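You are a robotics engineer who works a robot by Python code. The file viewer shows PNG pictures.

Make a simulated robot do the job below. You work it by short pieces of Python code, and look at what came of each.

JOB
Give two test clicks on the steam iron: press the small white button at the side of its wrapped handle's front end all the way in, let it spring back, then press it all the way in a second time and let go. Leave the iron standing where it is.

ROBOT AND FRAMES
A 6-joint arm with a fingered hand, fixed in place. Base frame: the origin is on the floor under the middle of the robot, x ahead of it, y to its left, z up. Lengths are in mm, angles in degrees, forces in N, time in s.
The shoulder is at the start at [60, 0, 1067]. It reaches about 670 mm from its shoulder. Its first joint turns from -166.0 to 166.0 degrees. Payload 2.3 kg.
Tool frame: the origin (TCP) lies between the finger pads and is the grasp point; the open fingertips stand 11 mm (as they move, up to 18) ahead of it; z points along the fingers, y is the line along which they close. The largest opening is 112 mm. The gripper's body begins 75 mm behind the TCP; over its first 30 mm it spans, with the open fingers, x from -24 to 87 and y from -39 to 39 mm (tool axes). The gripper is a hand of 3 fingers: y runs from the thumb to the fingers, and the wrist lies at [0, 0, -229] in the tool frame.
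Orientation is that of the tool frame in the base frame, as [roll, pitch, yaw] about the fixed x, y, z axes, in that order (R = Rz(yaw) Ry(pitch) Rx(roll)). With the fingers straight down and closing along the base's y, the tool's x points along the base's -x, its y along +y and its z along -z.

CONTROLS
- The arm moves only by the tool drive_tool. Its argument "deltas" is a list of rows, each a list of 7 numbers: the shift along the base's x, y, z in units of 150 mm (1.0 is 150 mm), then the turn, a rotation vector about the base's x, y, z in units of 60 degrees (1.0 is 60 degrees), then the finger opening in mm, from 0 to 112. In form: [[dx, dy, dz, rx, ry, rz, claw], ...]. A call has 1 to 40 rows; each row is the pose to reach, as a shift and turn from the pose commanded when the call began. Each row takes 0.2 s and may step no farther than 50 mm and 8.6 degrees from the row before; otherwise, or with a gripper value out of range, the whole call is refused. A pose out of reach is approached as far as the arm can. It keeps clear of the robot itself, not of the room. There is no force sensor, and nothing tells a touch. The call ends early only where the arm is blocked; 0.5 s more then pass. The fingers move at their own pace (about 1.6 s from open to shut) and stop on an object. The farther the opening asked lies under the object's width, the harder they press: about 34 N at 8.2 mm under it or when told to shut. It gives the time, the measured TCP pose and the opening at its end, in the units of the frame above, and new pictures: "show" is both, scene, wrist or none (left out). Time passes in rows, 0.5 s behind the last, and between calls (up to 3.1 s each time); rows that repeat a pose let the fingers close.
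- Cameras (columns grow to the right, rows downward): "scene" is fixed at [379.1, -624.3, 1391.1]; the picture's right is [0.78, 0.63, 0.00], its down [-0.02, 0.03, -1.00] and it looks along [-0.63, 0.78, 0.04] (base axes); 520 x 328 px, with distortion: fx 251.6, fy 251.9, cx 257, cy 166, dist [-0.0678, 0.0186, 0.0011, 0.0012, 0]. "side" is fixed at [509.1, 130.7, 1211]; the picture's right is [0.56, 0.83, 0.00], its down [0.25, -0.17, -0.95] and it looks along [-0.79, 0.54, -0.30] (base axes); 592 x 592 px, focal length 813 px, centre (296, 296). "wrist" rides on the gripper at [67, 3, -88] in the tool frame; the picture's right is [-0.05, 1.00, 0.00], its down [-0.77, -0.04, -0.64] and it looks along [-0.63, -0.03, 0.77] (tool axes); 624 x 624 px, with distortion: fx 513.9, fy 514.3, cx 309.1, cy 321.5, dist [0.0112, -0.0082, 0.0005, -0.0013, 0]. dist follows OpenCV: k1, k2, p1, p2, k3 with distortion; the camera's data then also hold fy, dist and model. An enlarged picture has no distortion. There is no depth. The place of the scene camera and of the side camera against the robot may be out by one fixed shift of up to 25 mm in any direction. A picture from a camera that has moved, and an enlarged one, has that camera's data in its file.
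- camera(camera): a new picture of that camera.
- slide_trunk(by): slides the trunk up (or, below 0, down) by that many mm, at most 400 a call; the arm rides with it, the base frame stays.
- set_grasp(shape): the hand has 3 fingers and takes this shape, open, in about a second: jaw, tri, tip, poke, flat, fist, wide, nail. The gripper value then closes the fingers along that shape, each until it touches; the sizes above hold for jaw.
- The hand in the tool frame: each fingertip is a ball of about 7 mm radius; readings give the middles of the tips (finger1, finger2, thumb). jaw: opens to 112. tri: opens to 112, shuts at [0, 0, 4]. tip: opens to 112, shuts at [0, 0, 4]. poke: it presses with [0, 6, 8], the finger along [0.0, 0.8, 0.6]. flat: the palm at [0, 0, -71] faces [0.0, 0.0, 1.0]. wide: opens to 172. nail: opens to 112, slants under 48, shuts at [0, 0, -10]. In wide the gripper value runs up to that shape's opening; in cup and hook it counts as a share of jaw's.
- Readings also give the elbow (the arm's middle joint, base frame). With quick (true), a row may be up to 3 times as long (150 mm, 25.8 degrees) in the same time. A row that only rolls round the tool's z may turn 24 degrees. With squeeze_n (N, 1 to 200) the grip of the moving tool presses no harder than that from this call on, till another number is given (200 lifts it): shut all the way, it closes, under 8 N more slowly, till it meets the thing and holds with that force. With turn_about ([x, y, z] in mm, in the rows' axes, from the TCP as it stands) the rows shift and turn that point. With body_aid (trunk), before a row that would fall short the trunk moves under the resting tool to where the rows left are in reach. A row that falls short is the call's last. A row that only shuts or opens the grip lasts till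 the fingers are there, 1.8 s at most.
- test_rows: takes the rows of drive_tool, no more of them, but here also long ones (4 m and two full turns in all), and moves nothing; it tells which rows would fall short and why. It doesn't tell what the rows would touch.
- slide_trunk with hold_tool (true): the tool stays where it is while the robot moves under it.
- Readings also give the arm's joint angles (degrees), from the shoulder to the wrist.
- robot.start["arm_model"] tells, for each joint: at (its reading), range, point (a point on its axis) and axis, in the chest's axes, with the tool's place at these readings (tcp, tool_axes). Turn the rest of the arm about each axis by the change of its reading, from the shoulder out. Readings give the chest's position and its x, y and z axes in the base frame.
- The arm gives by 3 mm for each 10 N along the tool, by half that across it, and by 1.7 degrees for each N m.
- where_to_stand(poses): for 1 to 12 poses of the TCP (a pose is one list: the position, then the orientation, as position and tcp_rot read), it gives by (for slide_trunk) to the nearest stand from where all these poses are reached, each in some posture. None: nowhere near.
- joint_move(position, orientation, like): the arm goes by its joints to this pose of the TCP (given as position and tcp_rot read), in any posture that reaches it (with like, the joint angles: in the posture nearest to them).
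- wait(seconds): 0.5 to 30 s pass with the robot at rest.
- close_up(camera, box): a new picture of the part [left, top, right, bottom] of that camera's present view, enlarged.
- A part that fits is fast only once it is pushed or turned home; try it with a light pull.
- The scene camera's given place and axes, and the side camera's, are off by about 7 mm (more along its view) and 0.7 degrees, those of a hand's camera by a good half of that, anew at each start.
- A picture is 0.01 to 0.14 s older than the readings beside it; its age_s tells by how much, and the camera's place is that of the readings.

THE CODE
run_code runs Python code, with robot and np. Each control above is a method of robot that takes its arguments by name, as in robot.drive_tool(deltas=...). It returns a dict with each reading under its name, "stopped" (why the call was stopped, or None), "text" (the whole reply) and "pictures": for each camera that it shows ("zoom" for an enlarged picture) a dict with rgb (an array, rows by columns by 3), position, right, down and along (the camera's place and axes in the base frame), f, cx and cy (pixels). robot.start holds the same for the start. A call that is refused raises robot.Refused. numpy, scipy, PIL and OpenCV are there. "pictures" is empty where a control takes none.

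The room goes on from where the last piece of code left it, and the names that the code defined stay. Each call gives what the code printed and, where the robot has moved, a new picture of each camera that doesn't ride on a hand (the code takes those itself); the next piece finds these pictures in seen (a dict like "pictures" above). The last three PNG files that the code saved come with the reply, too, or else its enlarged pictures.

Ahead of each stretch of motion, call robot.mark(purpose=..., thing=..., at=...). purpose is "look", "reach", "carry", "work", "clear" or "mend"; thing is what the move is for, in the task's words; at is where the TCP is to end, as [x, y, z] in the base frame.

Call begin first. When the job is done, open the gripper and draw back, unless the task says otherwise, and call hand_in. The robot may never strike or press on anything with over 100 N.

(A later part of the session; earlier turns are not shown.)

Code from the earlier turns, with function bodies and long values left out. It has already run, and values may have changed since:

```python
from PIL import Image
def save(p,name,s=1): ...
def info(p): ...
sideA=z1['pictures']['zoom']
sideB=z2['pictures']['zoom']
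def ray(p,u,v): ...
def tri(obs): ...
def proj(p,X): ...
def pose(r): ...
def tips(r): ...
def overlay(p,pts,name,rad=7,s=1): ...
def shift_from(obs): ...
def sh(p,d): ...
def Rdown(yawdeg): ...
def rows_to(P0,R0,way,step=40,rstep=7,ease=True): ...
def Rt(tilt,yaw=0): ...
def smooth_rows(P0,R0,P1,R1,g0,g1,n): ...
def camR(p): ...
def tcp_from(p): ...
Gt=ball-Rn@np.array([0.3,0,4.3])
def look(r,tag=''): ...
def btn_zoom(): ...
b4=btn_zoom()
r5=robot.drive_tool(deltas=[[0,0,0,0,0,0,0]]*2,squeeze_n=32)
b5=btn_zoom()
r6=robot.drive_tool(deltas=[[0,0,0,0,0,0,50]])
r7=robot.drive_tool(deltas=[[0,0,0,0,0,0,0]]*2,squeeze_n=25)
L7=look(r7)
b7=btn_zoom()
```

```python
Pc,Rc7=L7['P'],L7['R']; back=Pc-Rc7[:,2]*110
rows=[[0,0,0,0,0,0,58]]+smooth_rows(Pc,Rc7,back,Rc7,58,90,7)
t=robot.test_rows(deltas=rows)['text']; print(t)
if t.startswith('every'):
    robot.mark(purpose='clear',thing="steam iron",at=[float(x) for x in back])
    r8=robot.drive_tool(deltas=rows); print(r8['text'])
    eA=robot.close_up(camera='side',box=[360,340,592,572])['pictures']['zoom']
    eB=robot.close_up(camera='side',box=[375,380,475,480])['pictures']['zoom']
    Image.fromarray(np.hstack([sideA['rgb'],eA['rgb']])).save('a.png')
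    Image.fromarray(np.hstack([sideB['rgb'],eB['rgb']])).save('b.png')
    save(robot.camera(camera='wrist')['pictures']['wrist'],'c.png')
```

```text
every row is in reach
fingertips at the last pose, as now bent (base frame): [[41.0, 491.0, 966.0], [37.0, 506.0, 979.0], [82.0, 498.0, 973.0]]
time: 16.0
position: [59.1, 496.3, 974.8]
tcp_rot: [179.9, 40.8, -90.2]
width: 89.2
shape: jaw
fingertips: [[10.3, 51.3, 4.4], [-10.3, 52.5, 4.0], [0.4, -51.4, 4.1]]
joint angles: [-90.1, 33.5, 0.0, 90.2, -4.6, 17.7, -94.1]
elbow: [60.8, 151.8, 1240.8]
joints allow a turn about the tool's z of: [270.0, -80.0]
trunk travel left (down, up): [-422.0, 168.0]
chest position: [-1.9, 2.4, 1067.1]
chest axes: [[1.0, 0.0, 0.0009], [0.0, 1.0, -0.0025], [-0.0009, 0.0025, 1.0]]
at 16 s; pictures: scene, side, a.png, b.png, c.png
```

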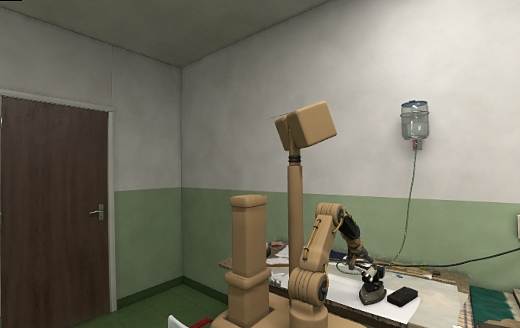

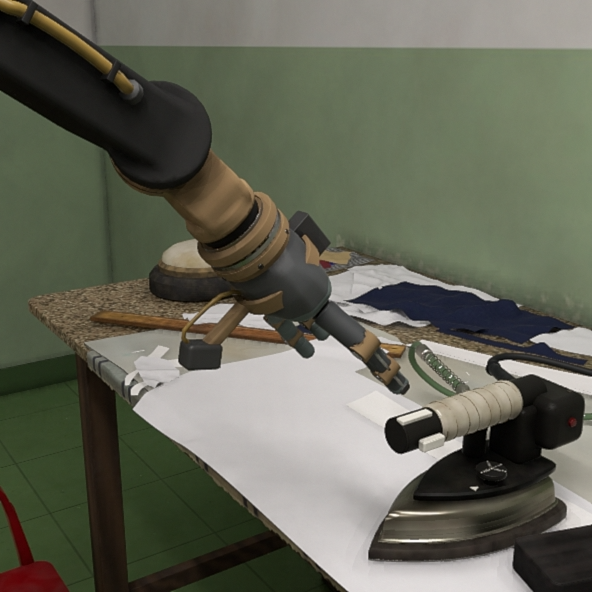

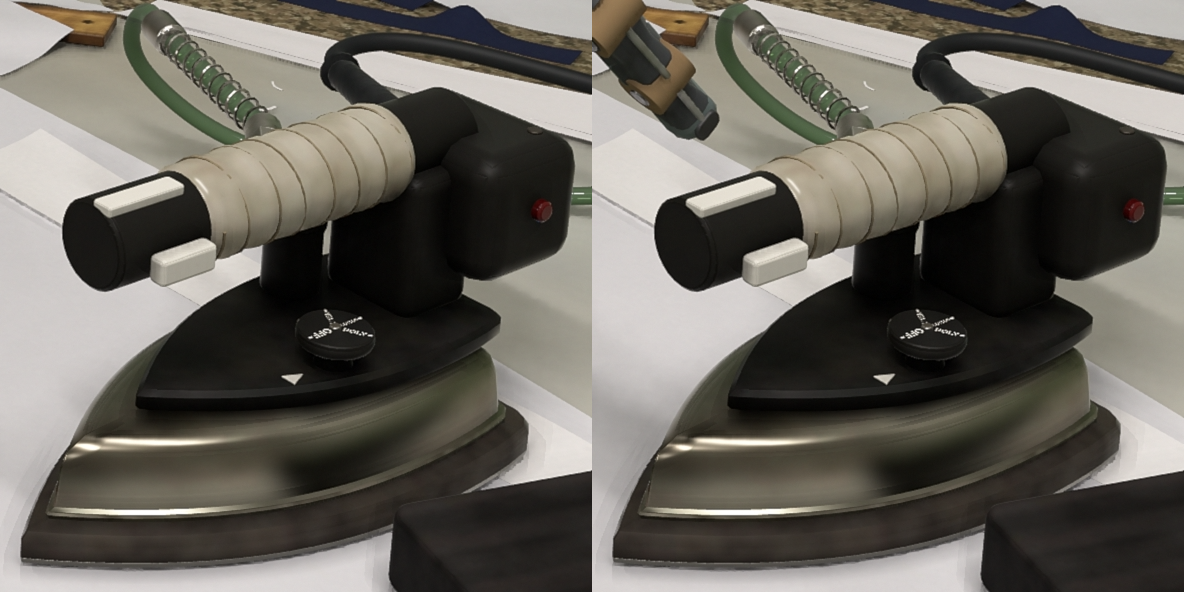

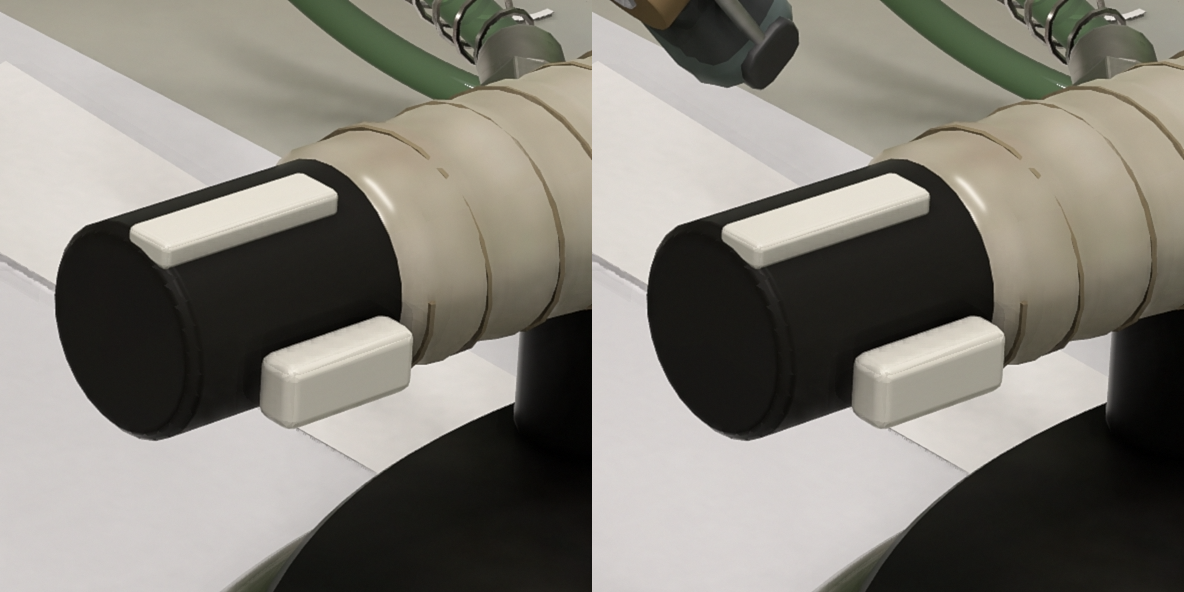

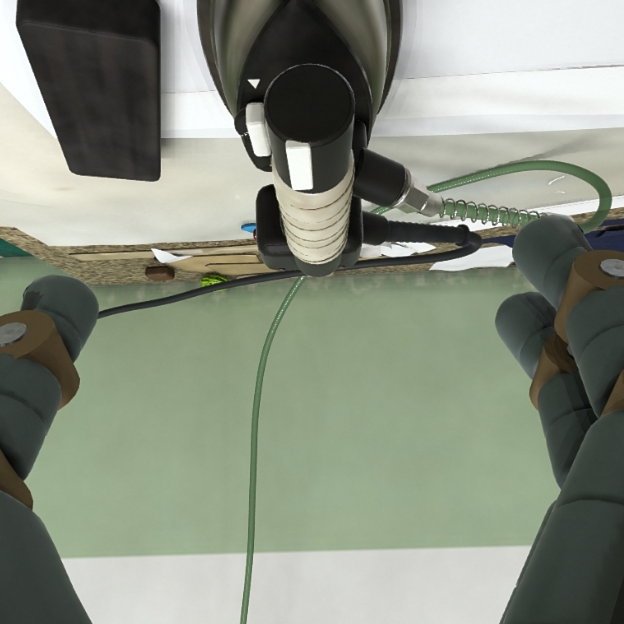

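Request:
hand_in()

```text
Handed in.
```

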